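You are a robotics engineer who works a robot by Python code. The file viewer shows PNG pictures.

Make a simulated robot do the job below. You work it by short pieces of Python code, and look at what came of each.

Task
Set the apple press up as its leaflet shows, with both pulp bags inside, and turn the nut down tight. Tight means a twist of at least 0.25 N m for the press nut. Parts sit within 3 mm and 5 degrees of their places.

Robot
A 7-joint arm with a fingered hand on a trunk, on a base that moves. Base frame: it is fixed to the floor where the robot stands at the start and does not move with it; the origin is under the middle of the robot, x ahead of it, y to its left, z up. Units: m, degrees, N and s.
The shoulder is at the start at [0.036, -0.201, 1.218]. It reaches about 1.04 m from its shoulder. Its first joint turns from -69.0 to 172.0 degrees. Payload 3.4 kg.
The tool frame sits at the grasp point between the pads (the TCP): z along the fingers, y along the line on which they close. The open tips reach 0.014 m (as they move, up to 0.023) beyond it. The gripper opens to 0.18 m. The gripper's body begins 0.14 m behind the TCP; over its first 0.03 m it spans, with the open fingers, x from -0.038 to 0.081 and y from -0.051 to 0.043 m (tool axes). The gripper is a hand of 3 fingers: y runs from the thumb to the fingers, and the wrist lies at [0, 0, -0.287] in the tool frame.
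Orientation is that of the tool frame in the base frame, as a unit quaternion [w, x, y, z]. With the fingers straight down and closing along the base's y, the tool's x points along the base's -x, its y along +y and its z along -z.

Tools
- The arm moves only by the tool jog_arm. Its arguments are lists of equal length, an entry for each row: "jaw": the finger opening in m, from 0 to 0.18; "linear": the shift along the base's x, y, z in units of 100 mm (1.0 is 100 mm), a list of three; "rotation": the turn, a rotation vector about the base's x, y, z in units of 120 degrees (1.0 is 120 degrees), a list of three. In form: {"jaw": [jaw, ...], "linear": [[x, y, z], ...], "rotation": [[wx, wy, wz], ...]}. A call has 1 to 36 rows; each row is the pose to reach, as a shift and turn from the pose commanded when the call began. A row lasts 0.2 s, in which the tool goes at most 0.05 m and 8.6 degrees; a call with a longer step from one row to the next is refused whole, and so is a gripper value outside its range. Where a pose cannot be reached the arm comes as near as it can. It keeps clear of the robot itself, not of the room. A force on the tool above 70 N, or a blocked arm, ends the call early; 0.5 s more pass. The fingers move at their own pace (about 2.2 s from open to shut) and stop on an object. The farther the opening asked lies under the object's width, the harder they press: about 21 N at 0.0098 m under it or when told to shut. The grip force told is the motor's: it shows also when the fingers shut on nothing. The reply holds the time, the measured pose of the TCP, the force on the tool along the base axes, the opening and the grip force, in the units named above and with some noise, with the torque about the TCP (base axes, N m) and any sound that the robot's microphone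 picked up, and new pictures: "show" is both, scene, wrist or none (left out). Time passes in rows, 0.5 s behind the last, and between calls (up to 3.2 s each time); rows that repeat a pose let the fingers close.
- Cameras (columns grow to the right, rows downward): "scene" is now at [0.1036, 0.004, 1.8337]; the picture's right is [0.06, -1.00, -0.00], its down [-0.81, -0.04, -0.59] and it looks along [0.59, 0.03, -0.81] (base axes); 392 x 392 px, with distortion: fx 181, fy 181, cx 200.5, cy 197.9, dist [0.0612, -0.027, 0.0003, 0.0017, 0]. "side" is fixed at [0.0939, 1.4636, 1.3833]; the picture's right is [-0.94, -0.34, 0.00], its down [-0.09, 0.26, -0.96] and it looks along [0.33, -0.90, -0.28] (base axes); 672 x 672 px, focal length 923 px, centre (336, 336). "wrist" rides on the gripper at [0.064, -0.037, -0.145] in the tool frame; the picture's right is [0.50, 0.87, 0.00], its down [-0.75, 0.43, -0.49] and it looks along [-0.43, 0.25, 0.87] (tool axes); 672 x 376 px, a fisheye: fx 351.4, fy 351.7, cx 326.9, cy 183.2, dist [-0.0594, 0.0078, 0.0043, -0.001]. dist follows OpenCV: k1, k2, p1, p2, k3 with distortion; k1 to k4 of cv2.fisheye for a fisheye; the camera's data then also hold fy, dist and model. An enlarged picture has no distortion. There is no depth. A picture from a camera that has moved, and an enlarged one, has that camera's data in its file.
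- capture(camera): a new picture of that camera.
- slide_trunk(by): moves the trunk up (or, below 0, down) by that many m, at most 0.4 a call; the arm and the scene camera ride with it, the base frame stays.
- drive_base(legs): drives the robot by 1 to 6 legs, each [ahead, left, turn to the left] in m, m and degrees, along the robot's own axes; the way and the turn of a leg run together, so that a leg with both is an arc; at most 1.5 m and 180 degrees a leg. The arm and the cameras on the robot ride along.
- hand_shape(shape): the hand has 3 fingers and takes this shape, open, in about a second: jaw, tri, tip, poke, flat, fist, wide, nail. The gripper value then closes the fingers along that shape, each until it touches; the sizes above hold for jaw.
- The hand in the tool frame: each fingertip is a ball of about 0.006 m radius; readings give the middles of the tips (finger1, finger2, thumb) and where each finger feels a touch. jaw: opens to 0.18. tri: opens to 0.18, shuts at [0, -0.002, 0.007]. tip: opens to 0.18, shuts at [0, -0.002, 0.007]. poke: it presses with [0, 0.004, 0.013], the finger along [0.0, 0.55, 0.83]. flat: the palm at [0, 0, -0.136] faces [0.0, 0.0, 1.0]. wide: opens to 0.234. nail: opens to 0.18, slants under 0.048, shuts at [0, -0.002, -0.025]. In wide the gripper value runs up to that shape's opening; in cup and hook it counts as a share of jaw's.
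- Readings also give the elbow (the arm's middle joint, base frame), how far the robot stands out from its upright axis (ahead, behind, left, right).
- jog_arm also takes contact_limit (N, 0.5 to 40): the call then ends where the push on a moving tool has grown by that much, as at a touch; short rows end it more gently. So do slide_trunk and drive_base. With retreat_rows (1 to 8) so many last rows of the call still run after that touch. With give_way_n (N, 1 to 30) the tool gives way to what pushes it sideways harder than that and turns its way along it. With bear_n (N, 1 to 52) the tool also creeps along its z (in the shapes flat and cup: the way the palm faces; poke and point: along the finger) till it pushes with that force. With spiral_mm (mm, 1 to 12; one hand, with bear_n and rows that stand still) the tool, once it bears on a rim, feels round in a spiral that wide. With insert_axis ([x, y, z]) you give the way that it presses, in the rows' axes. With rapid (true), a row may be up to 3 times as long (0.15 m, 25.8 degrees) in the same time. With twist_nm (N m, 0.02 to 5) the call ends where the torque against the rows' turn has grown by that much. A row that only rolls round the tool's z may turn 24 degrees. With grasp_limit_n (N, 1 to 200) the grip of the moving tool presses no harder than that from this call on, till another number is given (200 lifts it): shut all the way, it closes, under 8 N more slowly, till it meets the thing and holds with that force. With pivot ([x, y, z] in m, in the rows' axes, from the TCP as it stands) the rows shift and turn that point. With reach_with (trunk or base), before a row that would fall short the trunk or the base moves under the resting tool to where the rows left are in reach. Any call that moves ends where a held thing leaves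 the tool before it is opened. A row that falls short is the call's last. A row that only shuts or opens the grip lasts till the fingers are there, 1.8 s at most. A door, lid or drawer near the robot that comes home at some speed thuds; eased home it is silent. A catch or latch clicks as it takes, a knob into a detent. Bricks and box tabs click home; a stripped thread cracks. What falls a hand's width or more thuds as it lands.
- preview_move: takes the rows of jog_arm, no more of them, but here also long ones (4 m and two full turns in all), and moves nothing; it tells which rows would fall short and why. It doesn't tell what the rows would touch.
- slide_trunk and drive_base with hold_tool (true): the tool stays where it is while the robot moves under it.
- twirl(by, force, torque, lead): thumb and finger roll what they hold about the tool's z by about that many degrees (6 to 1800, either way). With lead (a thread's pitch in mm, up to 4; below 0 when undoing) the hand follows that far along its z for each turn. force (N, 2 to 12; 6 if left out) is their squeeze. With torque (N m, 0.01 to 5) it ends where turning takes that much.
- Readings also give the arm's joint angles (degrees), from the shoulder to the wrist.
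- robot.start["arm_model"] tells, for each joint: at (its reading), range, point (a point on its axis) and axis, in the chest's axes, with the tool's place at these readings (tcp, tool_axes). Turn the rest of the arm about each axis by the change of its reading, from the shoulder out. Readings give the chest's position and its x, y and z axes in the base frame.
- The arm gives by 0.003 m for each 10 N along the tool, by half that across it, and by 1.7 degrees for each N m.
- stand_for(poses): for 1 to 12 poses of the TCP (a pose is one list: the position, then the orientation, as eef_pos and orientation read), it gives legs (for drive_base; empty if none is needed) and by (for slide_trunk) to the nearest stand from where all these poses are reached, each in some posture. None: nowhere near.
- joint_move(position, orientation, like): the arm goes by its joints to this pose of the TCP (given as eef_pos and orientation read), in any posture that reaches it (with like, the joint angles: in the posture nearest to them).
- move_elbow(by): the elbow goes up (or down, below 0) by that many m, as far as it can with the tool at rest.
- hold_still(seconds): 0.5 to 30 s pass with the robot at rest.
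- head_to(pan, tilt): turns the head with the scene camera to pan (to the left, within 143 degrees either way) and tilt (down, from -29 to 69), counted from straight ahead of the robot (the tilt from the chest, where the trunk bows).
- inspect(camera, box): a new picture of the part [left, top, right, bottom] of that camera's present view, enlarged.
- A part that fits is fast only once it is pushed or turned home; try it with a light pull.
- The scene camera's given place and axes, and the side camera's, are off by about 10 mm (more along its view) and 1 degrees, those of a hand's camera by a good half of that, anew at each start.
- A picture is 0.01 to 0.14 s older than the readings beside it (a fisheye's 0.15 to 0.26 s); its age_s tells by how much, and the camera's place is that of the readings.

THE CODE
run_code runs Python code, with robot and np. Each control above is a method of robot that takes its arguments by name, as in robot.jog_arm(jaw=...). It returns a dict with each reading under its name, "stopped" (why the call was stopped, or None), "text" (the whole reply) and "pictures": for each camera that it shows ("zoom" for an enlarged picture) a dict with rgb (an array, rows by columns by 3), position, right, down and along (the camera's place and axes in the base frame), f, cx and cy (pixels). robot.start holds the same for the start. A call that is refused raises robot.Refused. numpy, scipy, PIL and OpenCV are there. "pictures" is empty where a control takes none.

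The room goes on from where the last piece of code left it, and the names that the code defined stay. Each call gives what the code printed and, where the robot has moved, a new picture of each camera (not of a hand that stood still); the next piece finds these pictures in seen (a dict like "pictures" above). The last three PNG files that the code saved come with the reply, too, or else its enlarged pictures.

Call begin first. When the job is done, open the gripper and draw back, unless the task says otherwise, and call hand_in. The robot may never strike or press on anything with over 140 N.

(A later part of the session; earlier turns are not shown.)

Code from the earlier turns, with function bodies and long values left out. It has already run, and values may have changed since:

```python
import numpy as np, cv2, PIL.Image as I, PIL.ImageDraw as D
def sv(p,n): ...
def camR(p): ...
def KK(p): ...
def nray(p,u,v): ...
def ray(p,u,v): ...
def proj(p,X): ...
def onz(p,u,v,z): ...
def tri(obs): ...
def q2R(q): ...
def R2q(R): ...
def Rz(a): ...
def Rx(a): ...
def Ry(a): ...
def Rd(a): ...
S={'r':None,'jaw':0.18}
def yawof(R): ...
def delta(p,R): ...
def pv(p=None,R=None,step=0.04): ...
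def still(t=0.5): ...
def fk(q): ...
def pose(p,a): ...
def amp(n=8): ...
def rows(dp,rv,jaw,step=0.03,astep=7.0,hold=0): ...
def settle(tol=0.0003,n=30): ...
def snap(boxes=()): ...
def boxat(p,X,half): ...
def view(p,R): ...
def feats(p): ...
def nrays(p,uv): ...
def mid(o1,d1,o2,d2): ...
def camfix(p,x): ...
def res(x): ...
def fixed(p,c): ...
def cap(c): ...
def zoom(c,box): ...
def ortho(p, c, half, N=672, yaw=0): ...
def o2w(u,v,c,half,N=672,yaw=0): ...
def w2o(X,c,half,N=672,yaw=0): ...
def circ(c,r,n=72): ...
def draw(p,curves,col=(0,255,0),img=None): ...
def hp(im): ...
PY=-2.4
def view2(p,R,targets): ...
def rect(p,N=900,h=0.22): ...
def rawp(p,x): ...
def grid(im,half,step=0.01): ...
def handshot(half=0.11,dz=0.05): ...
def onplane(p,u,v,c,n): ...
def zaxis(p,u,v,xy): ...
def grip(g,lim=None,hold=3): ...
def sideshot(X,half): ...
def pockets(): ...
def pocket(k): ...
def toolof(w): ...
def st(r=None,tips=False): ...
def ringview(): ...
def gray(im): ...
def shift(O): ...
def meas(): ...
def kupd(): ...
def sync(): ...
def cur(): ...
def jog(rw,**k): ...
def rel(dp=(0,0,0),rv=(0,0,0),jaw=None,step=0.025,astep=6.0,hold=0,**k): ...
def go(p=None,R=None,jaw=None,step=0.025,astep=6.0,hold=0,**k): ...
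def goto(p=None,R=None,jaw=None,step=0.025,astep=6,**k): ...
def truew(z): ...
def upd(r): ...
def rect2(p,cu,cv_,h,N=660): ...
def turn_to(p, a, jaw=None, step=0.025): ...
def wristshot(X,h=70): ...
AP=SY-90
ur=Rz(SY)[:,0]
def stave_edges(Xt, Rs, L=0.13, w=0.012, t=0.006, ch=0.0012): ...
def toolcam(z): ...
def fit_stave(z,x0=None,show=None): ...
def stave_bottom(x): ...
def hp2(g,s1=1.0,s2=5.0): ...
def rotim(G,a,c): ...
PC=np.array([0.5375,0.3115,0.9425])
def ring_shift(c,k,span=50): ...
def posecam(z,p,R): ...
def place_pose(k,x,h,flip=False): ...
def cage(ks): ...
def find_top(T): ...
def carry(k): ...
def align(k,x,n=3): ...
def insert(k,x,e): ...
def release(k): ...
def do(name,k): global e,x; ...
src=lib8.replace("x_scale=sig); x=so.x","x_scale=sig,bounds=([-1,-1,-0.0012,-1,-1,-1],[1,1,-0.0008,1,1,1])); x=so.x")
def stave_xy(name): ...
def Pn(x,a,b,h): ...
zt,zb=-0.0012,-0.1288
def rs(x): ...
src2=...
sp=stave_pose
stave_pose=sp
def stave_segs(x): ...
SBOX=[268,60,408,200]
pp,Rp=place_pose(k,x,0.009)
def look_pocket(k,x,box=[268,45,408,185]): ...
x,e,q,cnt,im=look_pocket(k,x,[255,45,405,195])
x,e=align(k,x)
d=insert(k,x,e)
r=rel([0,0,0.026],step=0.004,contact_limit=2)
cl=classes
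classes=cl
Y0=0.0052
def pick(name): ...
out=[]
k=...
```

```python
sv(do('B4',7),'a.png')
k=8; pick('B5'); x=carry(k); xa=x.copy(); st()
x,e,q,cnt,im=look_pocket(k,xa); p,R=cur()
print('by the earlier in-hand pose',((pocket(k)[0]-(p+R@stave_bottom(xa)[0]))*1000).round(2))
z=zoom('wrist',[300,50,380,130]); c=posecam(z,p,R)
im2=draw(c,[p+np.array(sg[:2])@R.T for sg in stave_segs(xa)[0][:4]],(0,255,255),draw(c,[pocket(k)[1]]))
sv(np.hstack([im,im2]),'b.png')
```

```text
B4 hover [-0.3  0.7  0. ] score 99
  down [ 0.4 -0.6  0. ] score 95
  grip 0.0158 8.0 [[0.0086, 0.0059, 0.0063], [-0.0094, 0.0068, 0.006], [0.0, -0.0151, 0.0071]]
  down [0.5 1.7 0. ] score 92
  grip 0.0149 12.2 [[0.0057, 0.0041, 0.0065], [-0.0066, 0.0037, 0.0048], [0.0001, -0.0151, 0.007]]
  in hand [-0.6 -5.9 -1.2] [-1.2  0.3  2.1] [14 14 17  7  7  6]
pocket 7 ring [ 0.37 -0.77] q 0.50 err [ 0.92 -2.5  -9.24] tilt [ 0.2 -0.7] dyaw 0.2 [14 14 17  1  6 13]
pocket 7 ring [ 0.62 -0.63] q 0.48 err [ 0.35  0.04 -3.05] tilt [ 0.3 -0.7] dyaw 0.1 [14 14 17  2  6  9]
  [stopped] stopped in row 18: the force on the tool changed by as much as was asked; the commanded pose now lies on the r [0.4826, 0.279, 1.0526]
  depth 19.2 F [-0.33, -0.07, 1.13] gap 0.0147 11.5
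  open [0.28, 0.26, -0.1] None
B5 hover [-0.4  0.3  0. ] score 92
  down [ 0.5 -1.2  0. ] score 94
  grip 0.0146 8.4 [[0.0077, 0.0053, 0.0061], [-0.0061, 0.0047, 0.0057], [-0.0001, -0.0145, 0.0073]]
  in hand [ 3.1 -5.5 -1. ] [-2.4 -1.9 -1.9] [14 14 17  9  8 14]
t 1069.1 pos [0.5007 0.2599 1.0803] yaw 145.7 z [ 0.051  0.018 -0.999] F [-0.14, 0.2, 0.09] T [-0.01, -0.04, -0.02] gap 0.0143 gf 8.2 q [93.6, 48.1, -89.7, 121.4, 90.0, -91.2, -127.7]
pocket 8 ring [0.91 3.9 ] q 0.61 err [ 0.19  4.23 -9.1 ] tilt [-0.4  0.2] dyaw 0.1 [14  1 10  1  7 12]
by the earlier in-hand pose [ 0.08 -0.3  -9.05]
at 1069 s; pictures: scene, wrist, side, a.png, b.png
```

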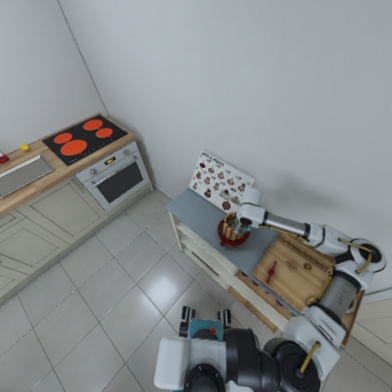

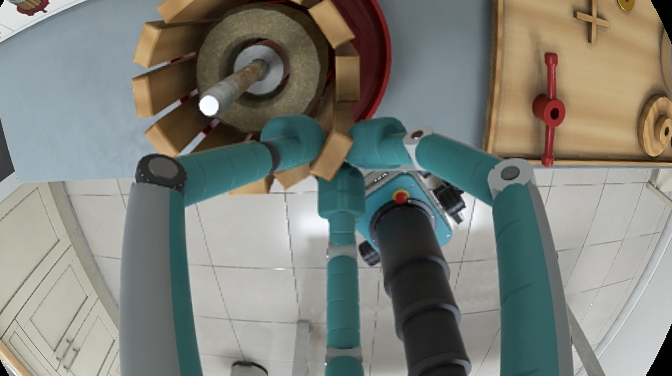

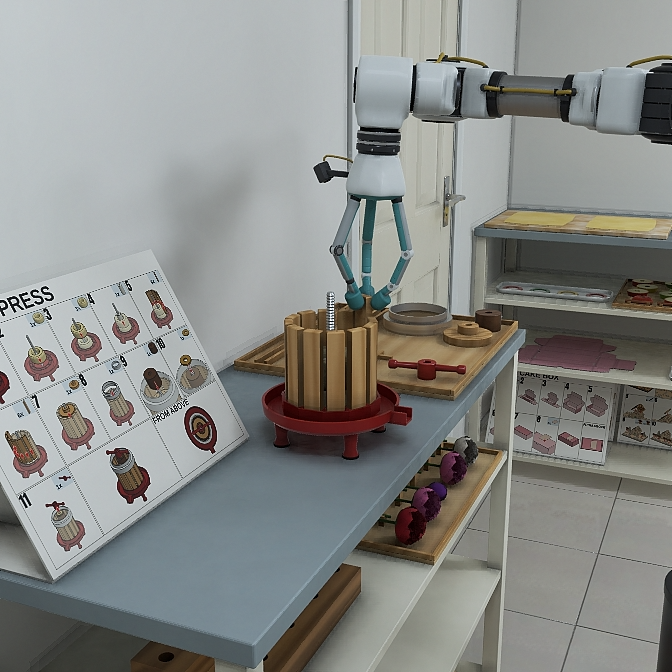

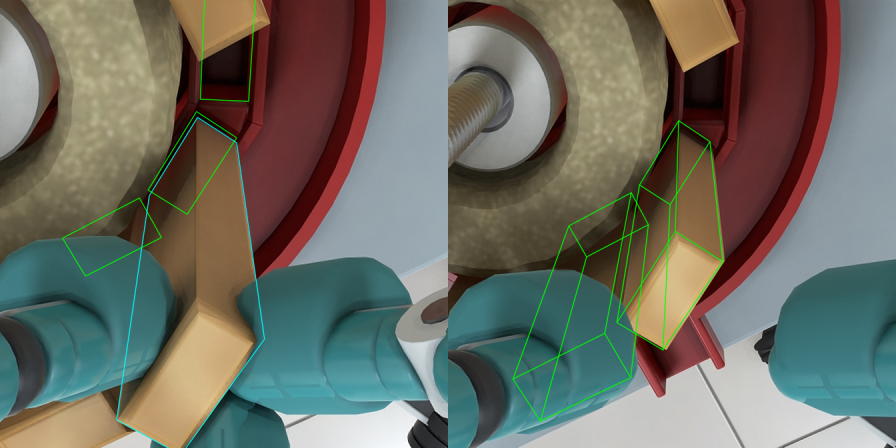

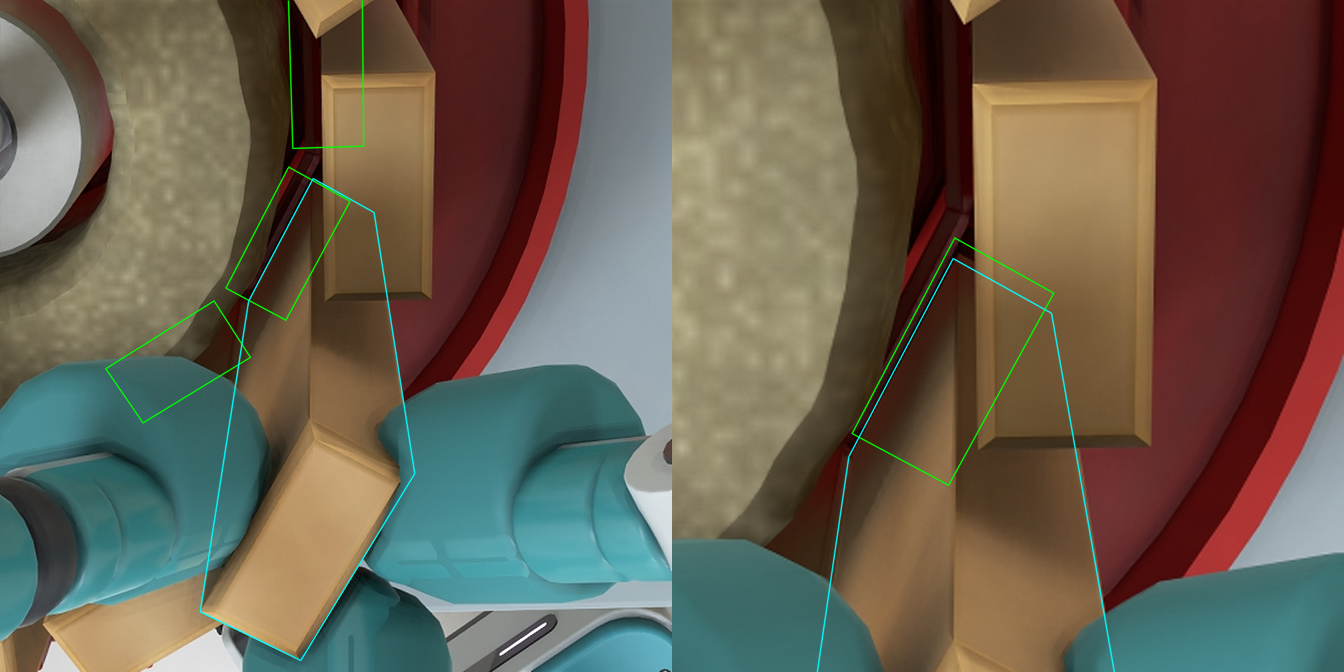

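```python
x=xa; rel([0,-0.0002,-0.006],hold=1); still(); p,R=cur()
z=zoom('wrist',[305,62,361,118]); c=posecam(z,p,R); br=(255*(z['rgb']/255.)**0.5).astype(np.uint8)
im2=draw(c,[p+np.array(sg[:2])@R.T for sg in stave_segs(xa)[0][:4]],(0,255,255),draw(c,[pocket(k)[1]],img=br))
sv(np.hstack([br,im2]),'b.png'); e=pocket(k)[0]-(p+R@stave_bottom(xa)[0]); print(e*1000)
```

```text
[ 0.3389 -0.0649 -3.1054]
at 1070 s; pictures: scene, wrist, side, b.png
```

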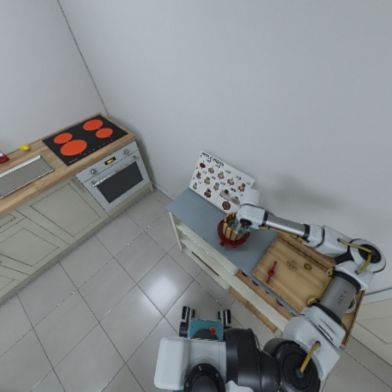

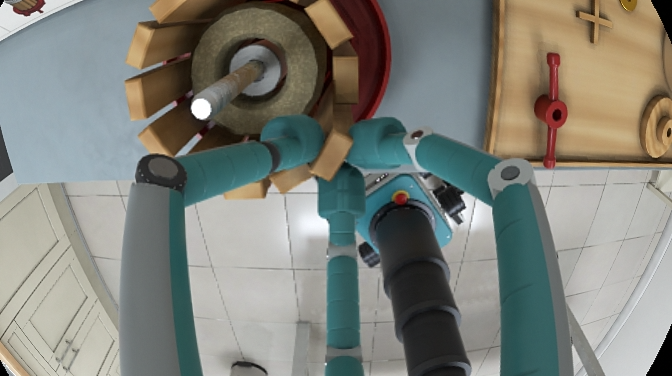

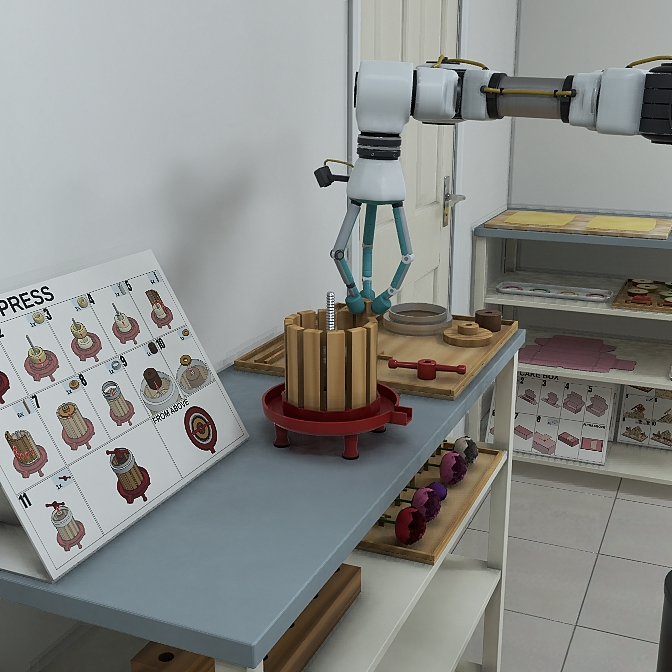

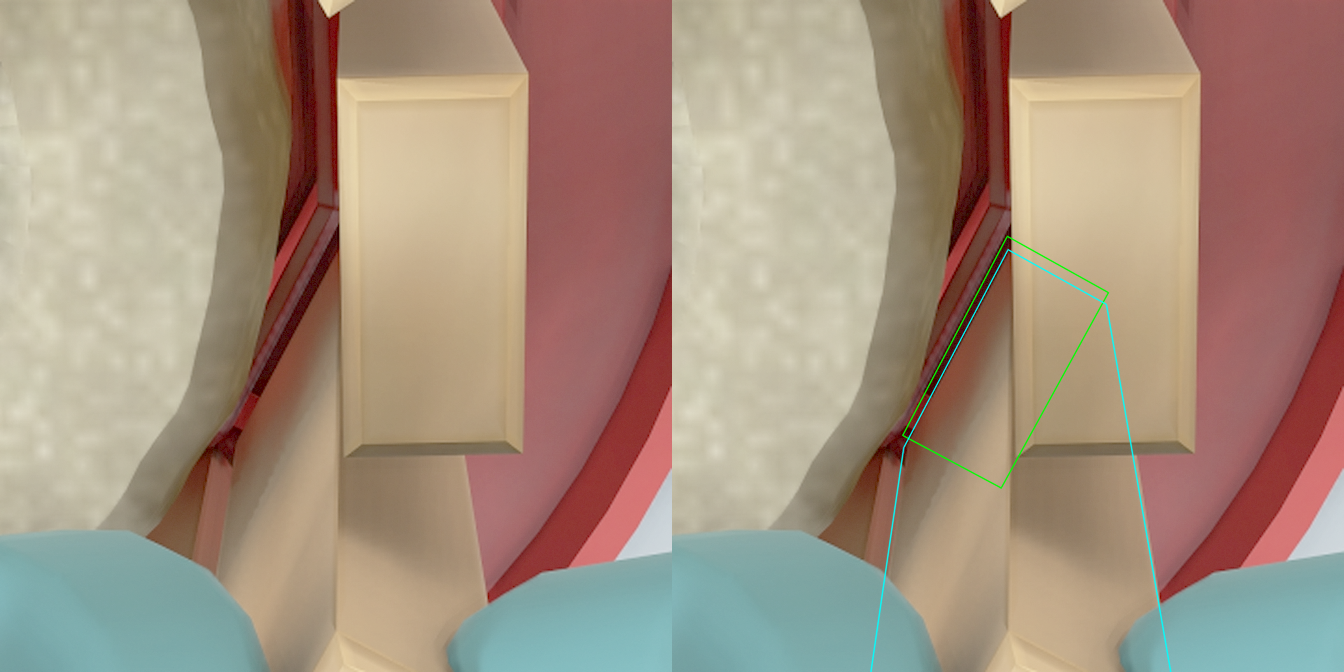

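```python
rel([0.0005,0.0005,0],hold=1); still()
d=insert(k,x,np.array([0.0002,0.0002,e[2]])); st(tips=True)
assert 0.0165<d<0.0215
release(k); turn_to([PC[0]-0.03,PC[1]-0.02,1.17],0,jaw=0.07)
z=wristshot(PC+[0,0,0.11],95); c=PC+[0,0,0.1105]; O=ortho(z,c,0.08)
for j in range(12): cv2.polylines(O,[np.round(w2o(cage([j])[0],c,0.08)*16).astype(np.int32)],False,(0,255,0),1,cv2.LINE_AA,4)
sv(np.hstack([O,sideshot(PC+[0,0,0.06],0.1)['rgb']]),'a.png')
```

```text
[stopped] stopped in row 18: the force on the tool changed by as much as was asked; the commanded pose now lies on the r [0.5018, 0.2598, 1.0534]
  depth 18.1 F [0.22, -0.14, 1.22] gap 0.0143 8.5
t 1075.9 pos [0.5008 0.2593 1.0532] yaw 145.6 z [ 0.05   0.022 -0.998] F [0.22, -0.14, 1.22] T [-0.01, -0.03, 0.0] gap 0.0143 gf 8.5 q [90.9, 48.3, -90.9, 121.5, 86.8, -89.3, -127.8]
   tips [[0.0077, 0.0055, 0.005], [-0.0061, 0.0055, 0.0058], [-0.0004, -0.0152, 0.0073]] touch [[0.0079, 0.0007, 0.0064], [-0.0059, 0.0005, 0.0057], [0.0, -0.011, 0.0075]]
  open [0.01, 0.27, -0.07] None
at 1090 s; pictures: scene, wrist, side, a.png
```

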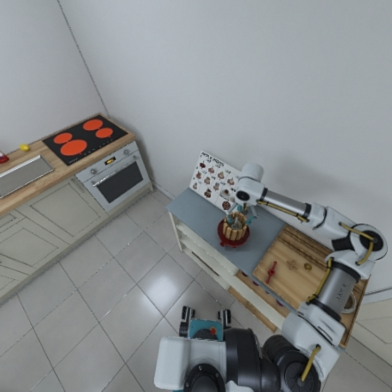

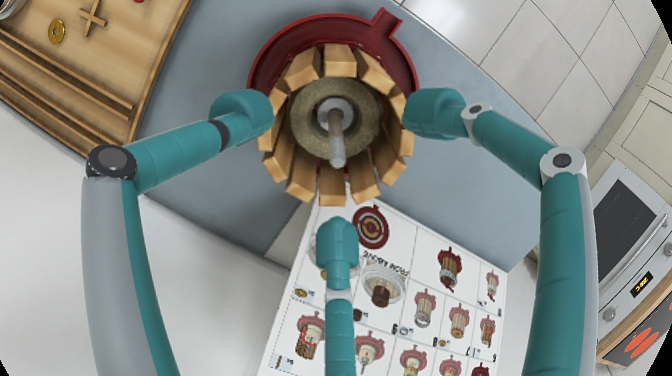

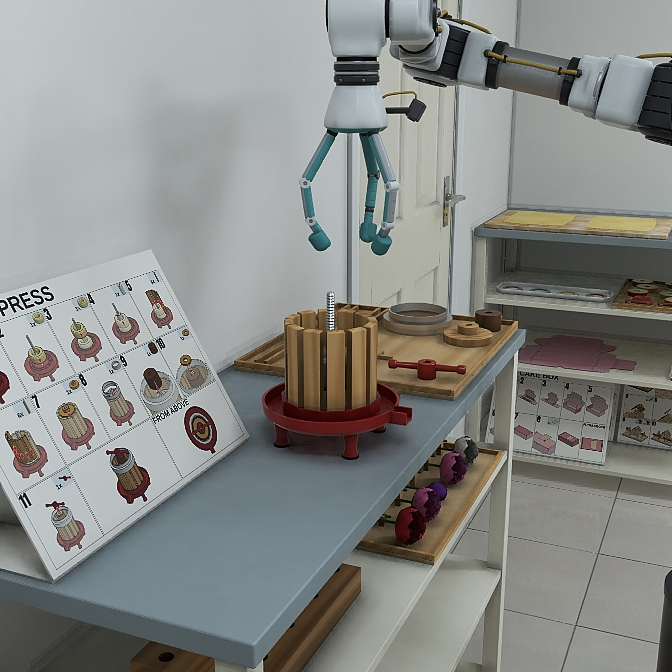

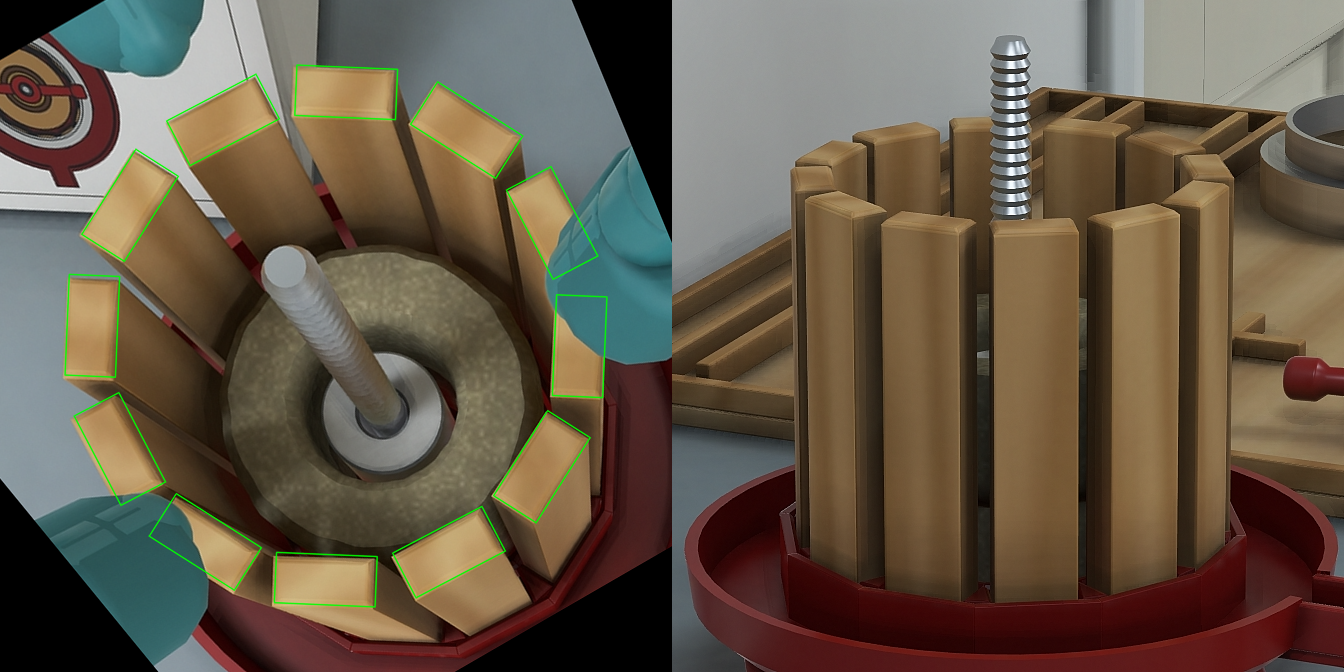

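```python
pl=np.array([0.4605,-0.2155,0.9177]); AY=-17.4
go([0.52,0.0,1.13],Rd(AY)); go([0.48,-0.2,1.06],jaw=0.06); goto([pl[0],pl[1],0.955],Rd(AY)); st()
z=wristshot(pl,120); zs=sideshot(pl+[0,0,-0.01],0.07)
sv(np.hstack([grid(ortho(z,pl,0.06),0.06),draw(zs,[circ(pl,0.02),circ(pl-[0,0,0.017],0.047),circ(pl-[0,0,0.031],0.047)])]),'a.png')
```

```text
t 1101.6 pos [ 0.4604 -0.2155  0.9549] yaw -17.4 z [ 0.     0.001 -1.   ] F [-0.09, 0.11, -0.18] T [0.02, 0.0, 0.03] gap 0.0594 gf 0.0 q [98.5, 121.4, -114.1, 138.1, 73.9, -81.8, -19.2]
at 1102 s; pictures: scene, wrist, side, a.png
```

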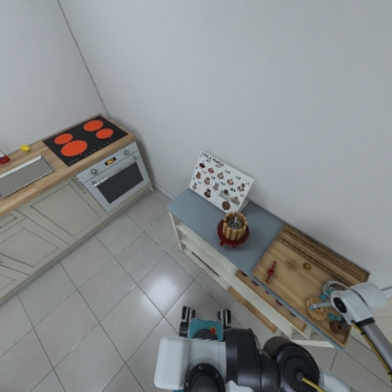

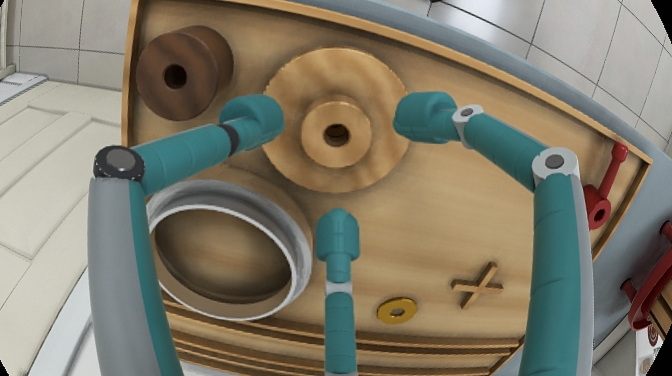

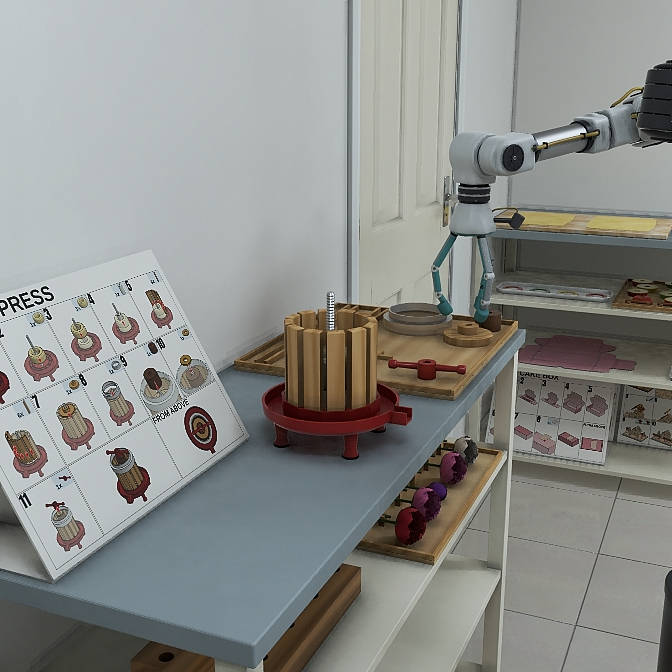

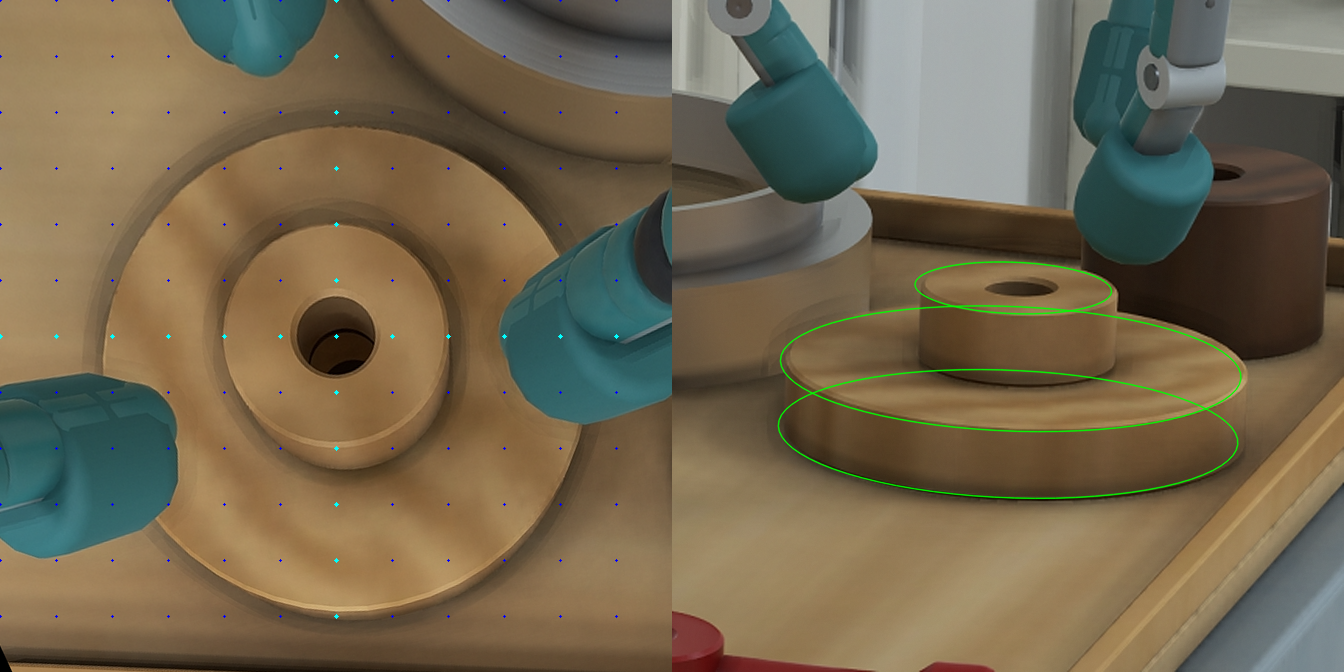

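```python
r=go([pl[0]+0.0003,pl[1],0.919],Rd(AY),jaw=0.055,step=0.004,contact_limit=2.5); still(); st()
sv(grid(ortho(wristshot(pl,140),pl,0.06),0.06),'a.png')
assert not r['stopped']
grip(0.02,lim=12); r=still(); st(tips=True); assert r['finger_gap']>0.03
rel([0,0,0.02],step=0.004); r=still(1); st(tips=True)
p,R=cur(); sv(sideshot(p-[0,0,0.01],0.07),'b.png')
```

```text
t 1104.3 pos [ 0.4609 -0.2155  0.9191] yaw -17.4 z [ 0.     0.001 -1.   ] F [-0.17, -0.19, 0.16] T [-0.01, 0.04, 0.02] gap 0.0543 gf 0.1 q [96.0, 119.6, -118.2, 136.3, 70.4, -76.2, -18.1]
t 1106.4 pos [ 0.4609 -0.2155  0.9191] yaw -17.4 z [ 0.     0.001 -1.   ] F [0.4, -0.37, 0.01] T [-0.01, 0.01, 0.04] gap 0.037 gf 8.7 q [96.0, 119.6, -118.2, 136.3, 70.4, -76.1, -18.1]
   tips [[0.0196, 0.0115, 0.007], [-0.0197, 0.011, 0.0075], [-0.0002, -0.0234, 0.0058]] touch [[0.0173, 0.0089, 0.0069], [-0.017, 0.0071, 0.007], [0.0003, -0.02, 0.0063]]
t 1108.9 pos [ 0.461  -0.2154  0.9391] yaw -17.4 z [ 0.001  0.001 -1.   ] F [-0.1, -0.29, -0.94] T [-0.01, 0.04, 0.01] gap 0.037 gf 12.1 q [95.7, 120.4, -114.2, 137.5, 73.1, -78.9, -18.5]
   tips [[0.0208, 0.0108, 0.0072], [-0.0185, 0.0109, 0.007], [-0.0005, -0.0239, 0.0062]] touch [[0.0177, 0.0083, 0.0072], [-0.0156, 0.0072, 0.0074], [0.0002, -0.0195, 0.0058]]
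at 1109 s; pictures: scene, wrist, side, a.png, b.png
```

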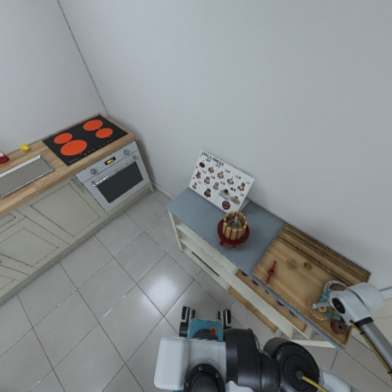

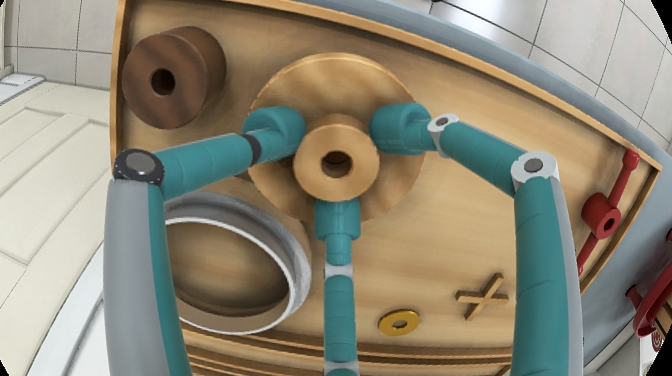

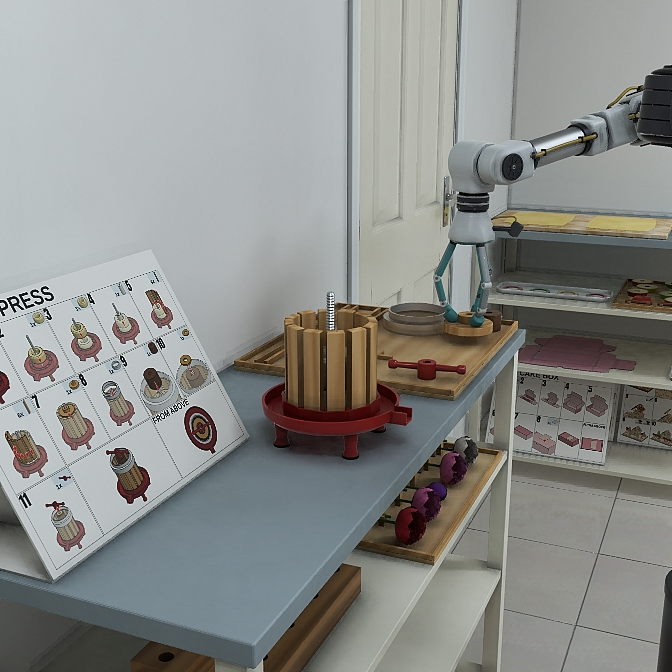

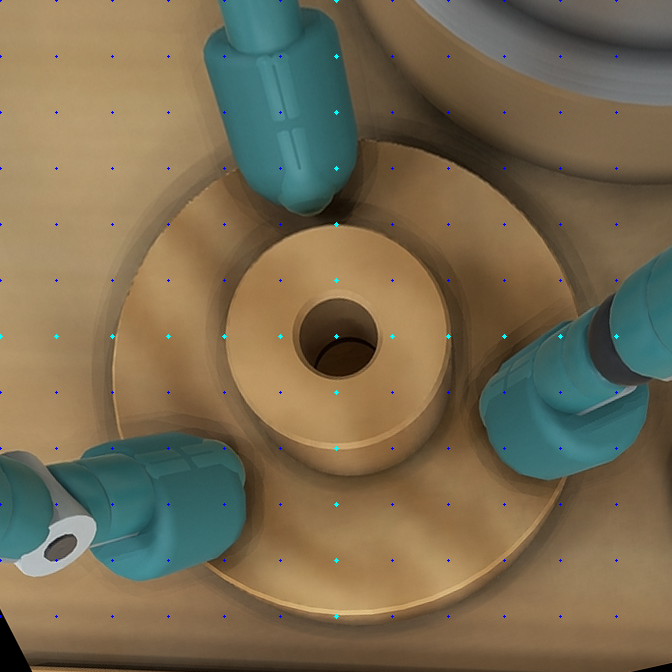

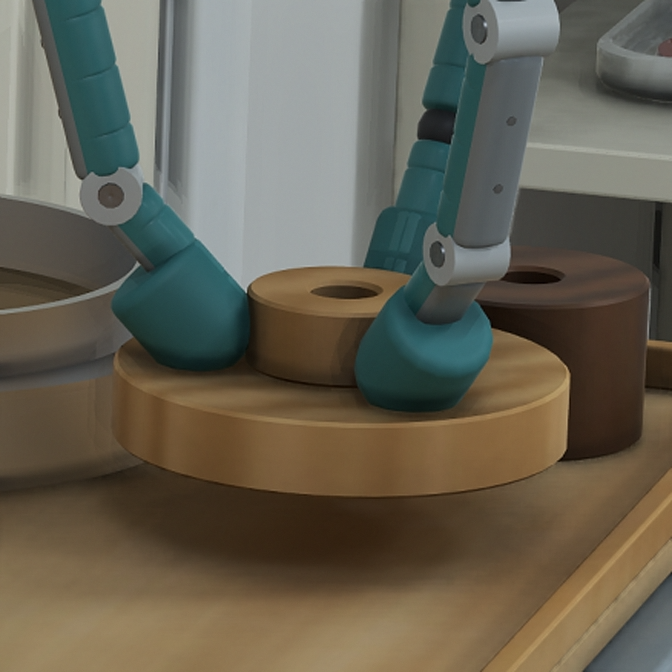

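```python
go([0.50,-0.2,1.06],step=0.018); go([0.54,0.08,1.155],step=0.02); go([PC[0],PC[1],1.15],step=0.02); goto([PC[0],PC[1],1.136],Rd(AY)); st(tips=True)
p,R=cur(); ax=lambda z_:np.array([PC[0],PC[1],z_])
cv=[circ(ax(p[2]-0.0014),0.02),circ(ax(p[2]-0.0174),0.047),circ(ax(p[2]-0.0324),0.047),circ(ax(1.0935),0.004)]
c=ax(p[2]-0.0014); sv(np.hstack([grid(ortho(wristshot(c,70),c,0.03),0.03,0.005),draw(sideshot(ax(1.11),0.06),cv)]),'a.png')
```

```text
t 1123.1 pos [0.5376 0.3117 1.1363] yaw -17.4 z [ 0. -0. -1.] F [0.36, 0.16, -0.85] T [0.04, 0.0, 0.0] gap 0.0372 gf 11.9 q [101.4, 39.0, -93.3, 104.6, 99.0, -91.6, 27.5]
   tips [[0.0201, 0.0089, 0.0058], [-0.0204, 0.0093, 0.0071], [0.0004, -0.0252, 0.0058]] touch [[0.0181, 0.0066, 0.0068], [-0.0176, 0.0067, 0.007], [0.0003, -0.0206, 0.0057]]
at 1123 s; pictures: scene, wrist, side, a.png
```

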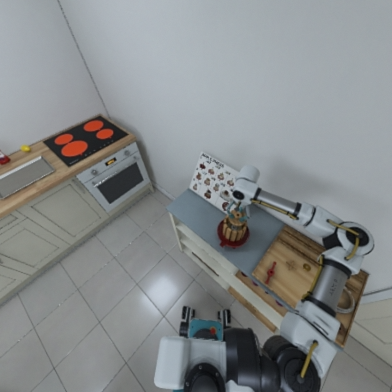

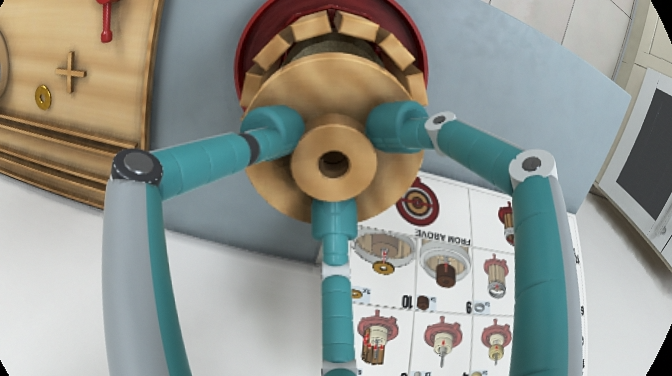

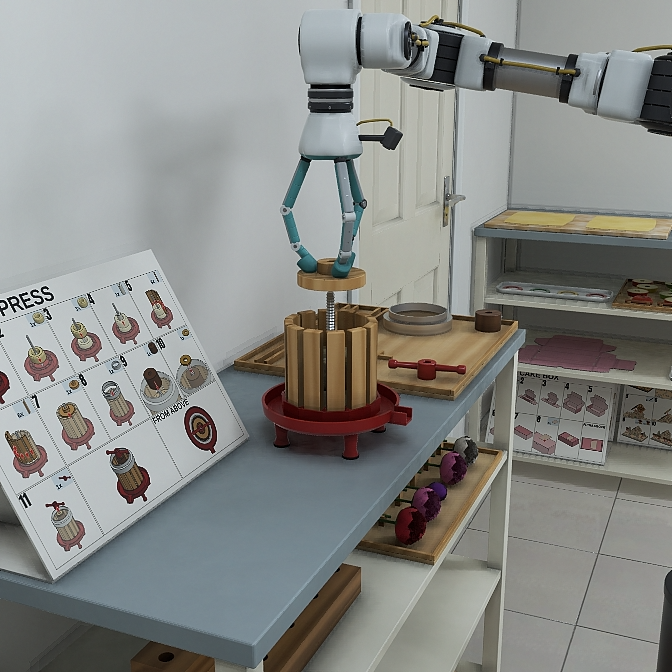

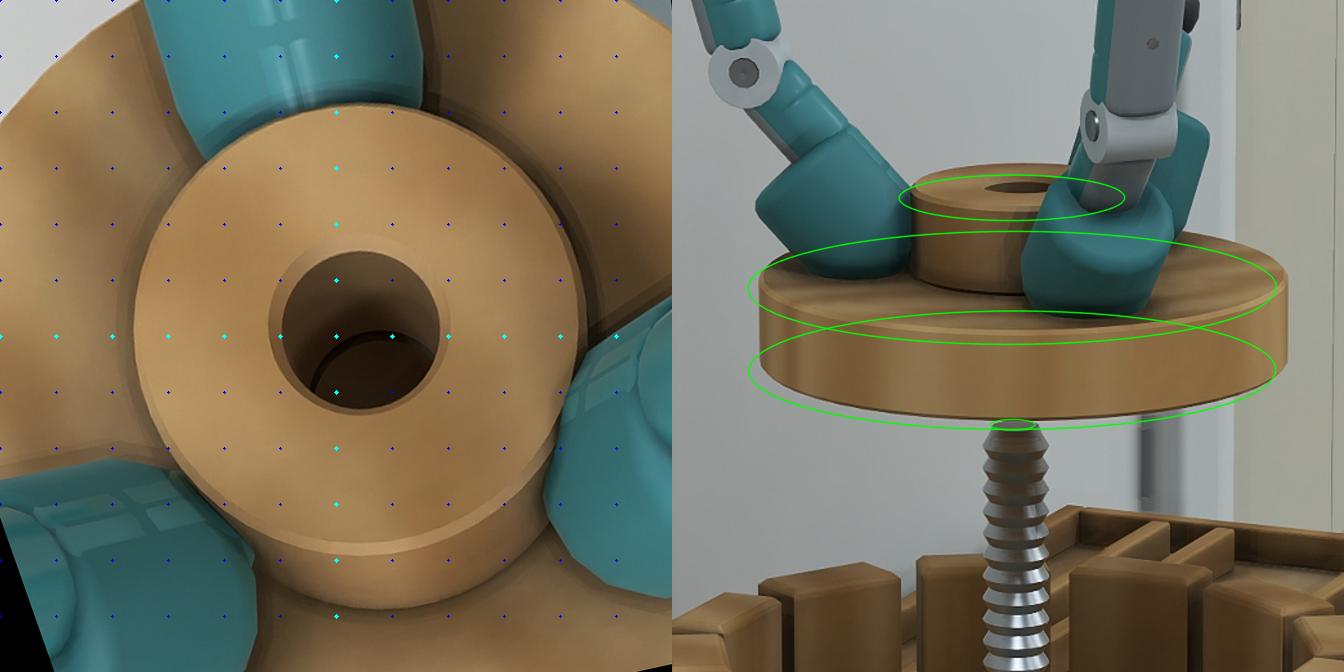

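```python
tg=PC[:2]+[0.0002,0.0021]; goto([tg[0],tg[1],1.130],Rd(AY))
r=go([tg[0],tg[1],1.105],step=0.002,contact_limit=3); still(); st()
if not r['stopped']:
    r=go([tg[0],tg[1],1.055],step=0.003,contact_limit=3); still(); st()
sv(np.hstack([wristshot(ax(1.05),170)['rgb'],sideshot(ax(1.07),0.08)['rgb']]),'a.png')
```

```text
t 1127.9 pos [0.5378 0.3135 1.1049] yaw -17.5 z [ 0.  0. -1.] F [0.0, -0.21, -0.86] T [-0.03, 0.01, -0.04] gap 0.0372 gf 11.9 q [100.5, 38.8, -95.9, 104.8, 97.5, -88.6, 27.6]
t 1132.3 pos [0.5377 0.3137 1.0551] yaw -17.5 z [ 0.001  0.    -1.   ] F [0.17, -0.1, -0.81] T [-0.03, 0.0, 0.01] gap 0.0372 gf 11.8 q [96.1, 38.9, -97.6, 105.5, 93.0, -85.1, 28.2]
at 1132 s; pictures: scene, wrist, side, a.png
```

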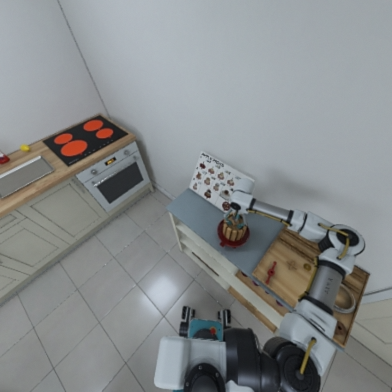

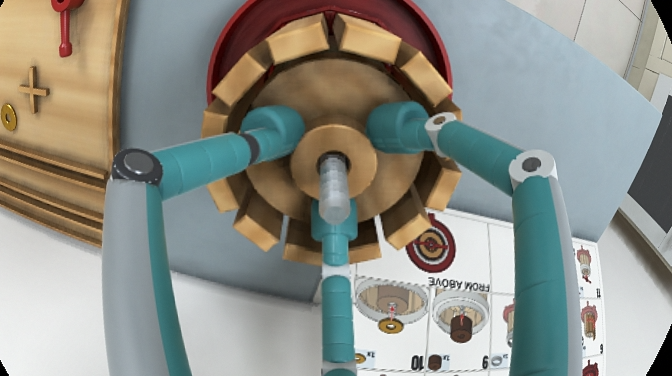

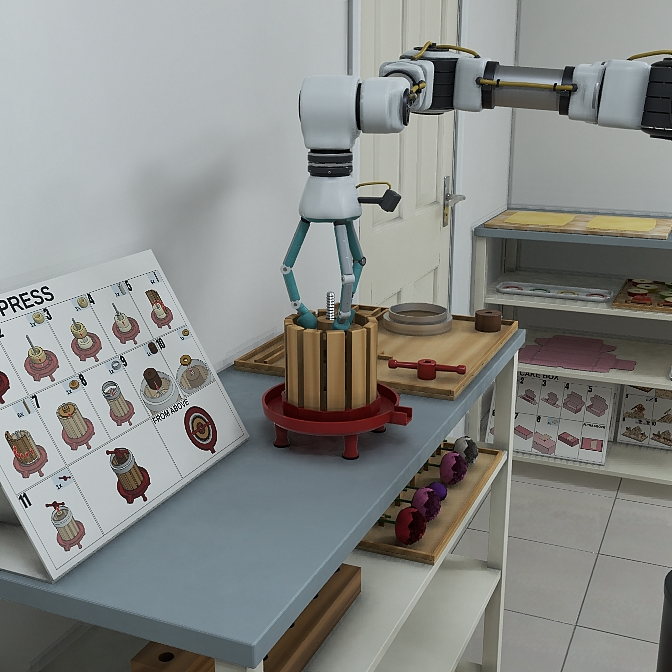

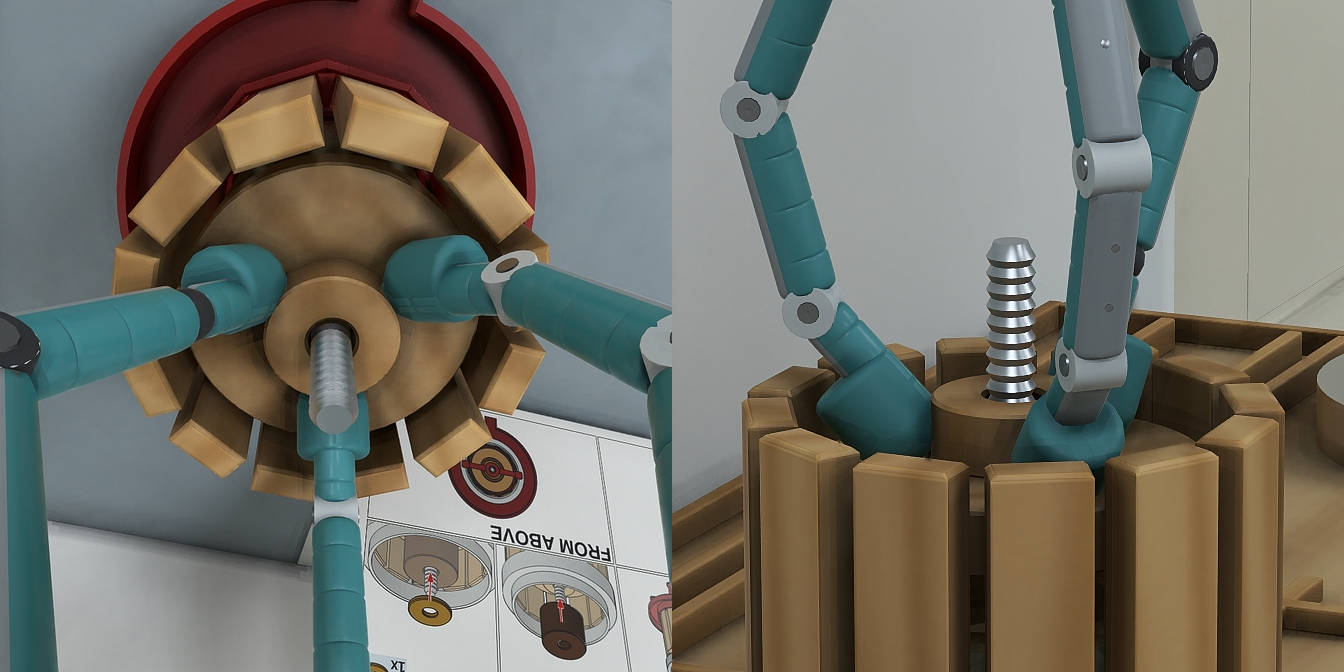

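```python
r=go([tg[0],tg[1],1.028],step=0.0015,contact_limit=2.5); still(); st(tips=True)
p,_=cur()
if r['stopped'] and p[2]<1.04:
    rel([0,-0.0008,0.0005]); r=rel([0,-0.001,0],jaw=0.042,hold=3); r=still(); st(tips=True)
    r=rel([0,0,0.036],step=0.003,contact_limit=2); 
    if not r['stopped']: goto([PC[0]-0.01,PC[1],1.15],jaw=0.07)
c=ax(1.034); sv(np.hstack([grid(ortho(wristshot(c,100),c,0.08),0.08),draw(sideshot(ax(1.03),0.1),cage([2,3,4,5,6]))]),'a.png')
```

```text
[stopped] stopped in row 17: the force on the tool changed by as much as was asked; the commanded pose now lies on the r [0.5381, 0.3134, 1.0363]
t 1136.8 pos [0.5378 0.3136 1.0361] yaw -17.6 z [ 0.001  0.001 -1.   ] F [0.09, 0.16, 1.03] T [0.03, 0.0, -0.05] gap 0.0374 gf 11.6 q [94.2, 39.0, -98.3, 105.5, 91.1, -83.7, 28.3]
   tips [[0.0201, 0.0089, 0.0058], [-0.0196, 0.0082, 0.0055], [0.0004, -0.0252, 0.0058]] touch [[0.0167, 0.0066, 0.0073], [-0.0173, 0.0075, 0.0054], [0.0002, -0.021, 0.006]]
t 1139.4 pos [0.5374 0.3115 1.0356] yaw -17.6 z [ 0.001  0.001 -1.   ] F [-0.6, 0.26, 0.55] T [0.0, 0.01, 0.0] gap 0.0418 gf 0.0 q [94.2, 39.3, -98.3, 105.7, 91.1, -83.7, 28.3]
   tips [[0.0218, 0.0103, 0.0054], [-0.0217, 0.0104, 0.0065], [-0.0003, -0.0252, 0.0061]] touch [[0.0187, 0.0103, 0.0087], [-0.0178, 0.0056, 0.0069], [-0.0002, -0.02, 0.0062]]
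at 1145 s; pictures: scene, wrist, side, a.png
```

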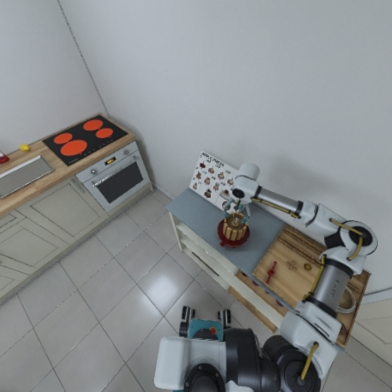

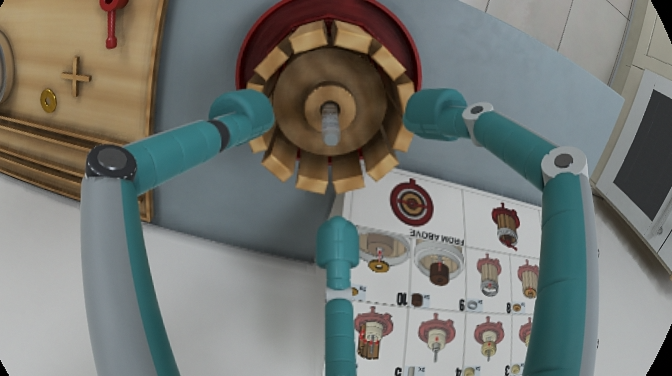

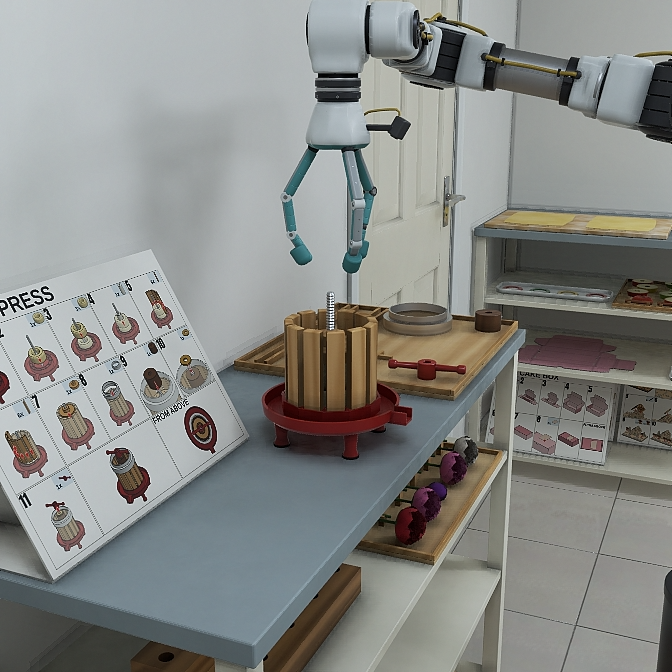

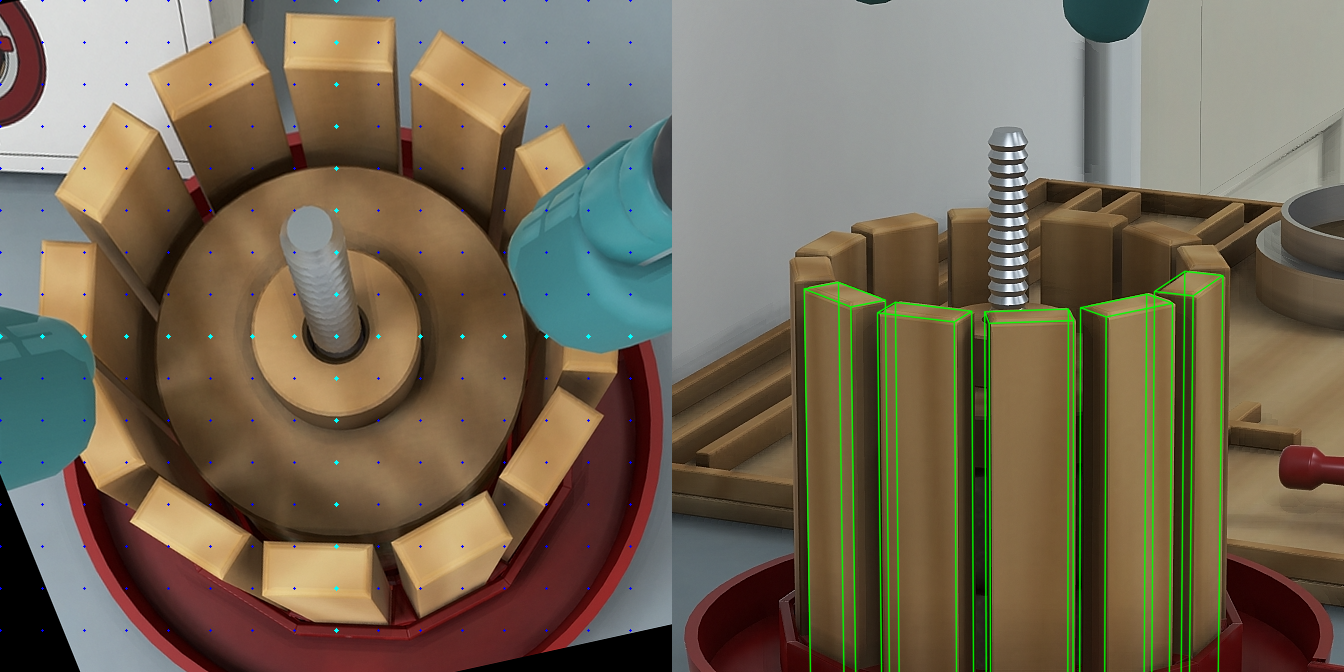

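```python
hp_=np.array([0.578,-0.2772,0.922]); HY=-30
go([0.56,0.0,1.14],Rd(HY),jaw=0.14); go([hp_[0],hp_[1],1.06]); goto([hp_[0],hp_[1],0.965],Rd(HY)); st()
z=wristshot(hp_,160); zs=sideshot(hp_+[0,0,-0.01],0.085)
sv(np.hstack([grid(ortho(z,hp_,0.08),0.08),draw(zs,[circ(hp_,0.059),circ(hp_-[0,0,0.016],0.0695),circ(hp_-[0,0,0.036],0.0695)])]),'a.png')
```

```text
t 1156.5 pos [ 0.5779 -0.2773  0.965 ] yaw -30.0 z [-0.    -0.001 -1.   ] F [-0.61, -0.03, -0.13] T [0.04, -0.02, 0.02] gap 0.1403 gf 0.0 q [93.1, 110.1, -104.0, 114.5, 83.9, -80.4, -20.3]
at 1157 s; pictures: scene, wrist, side, a.png
```

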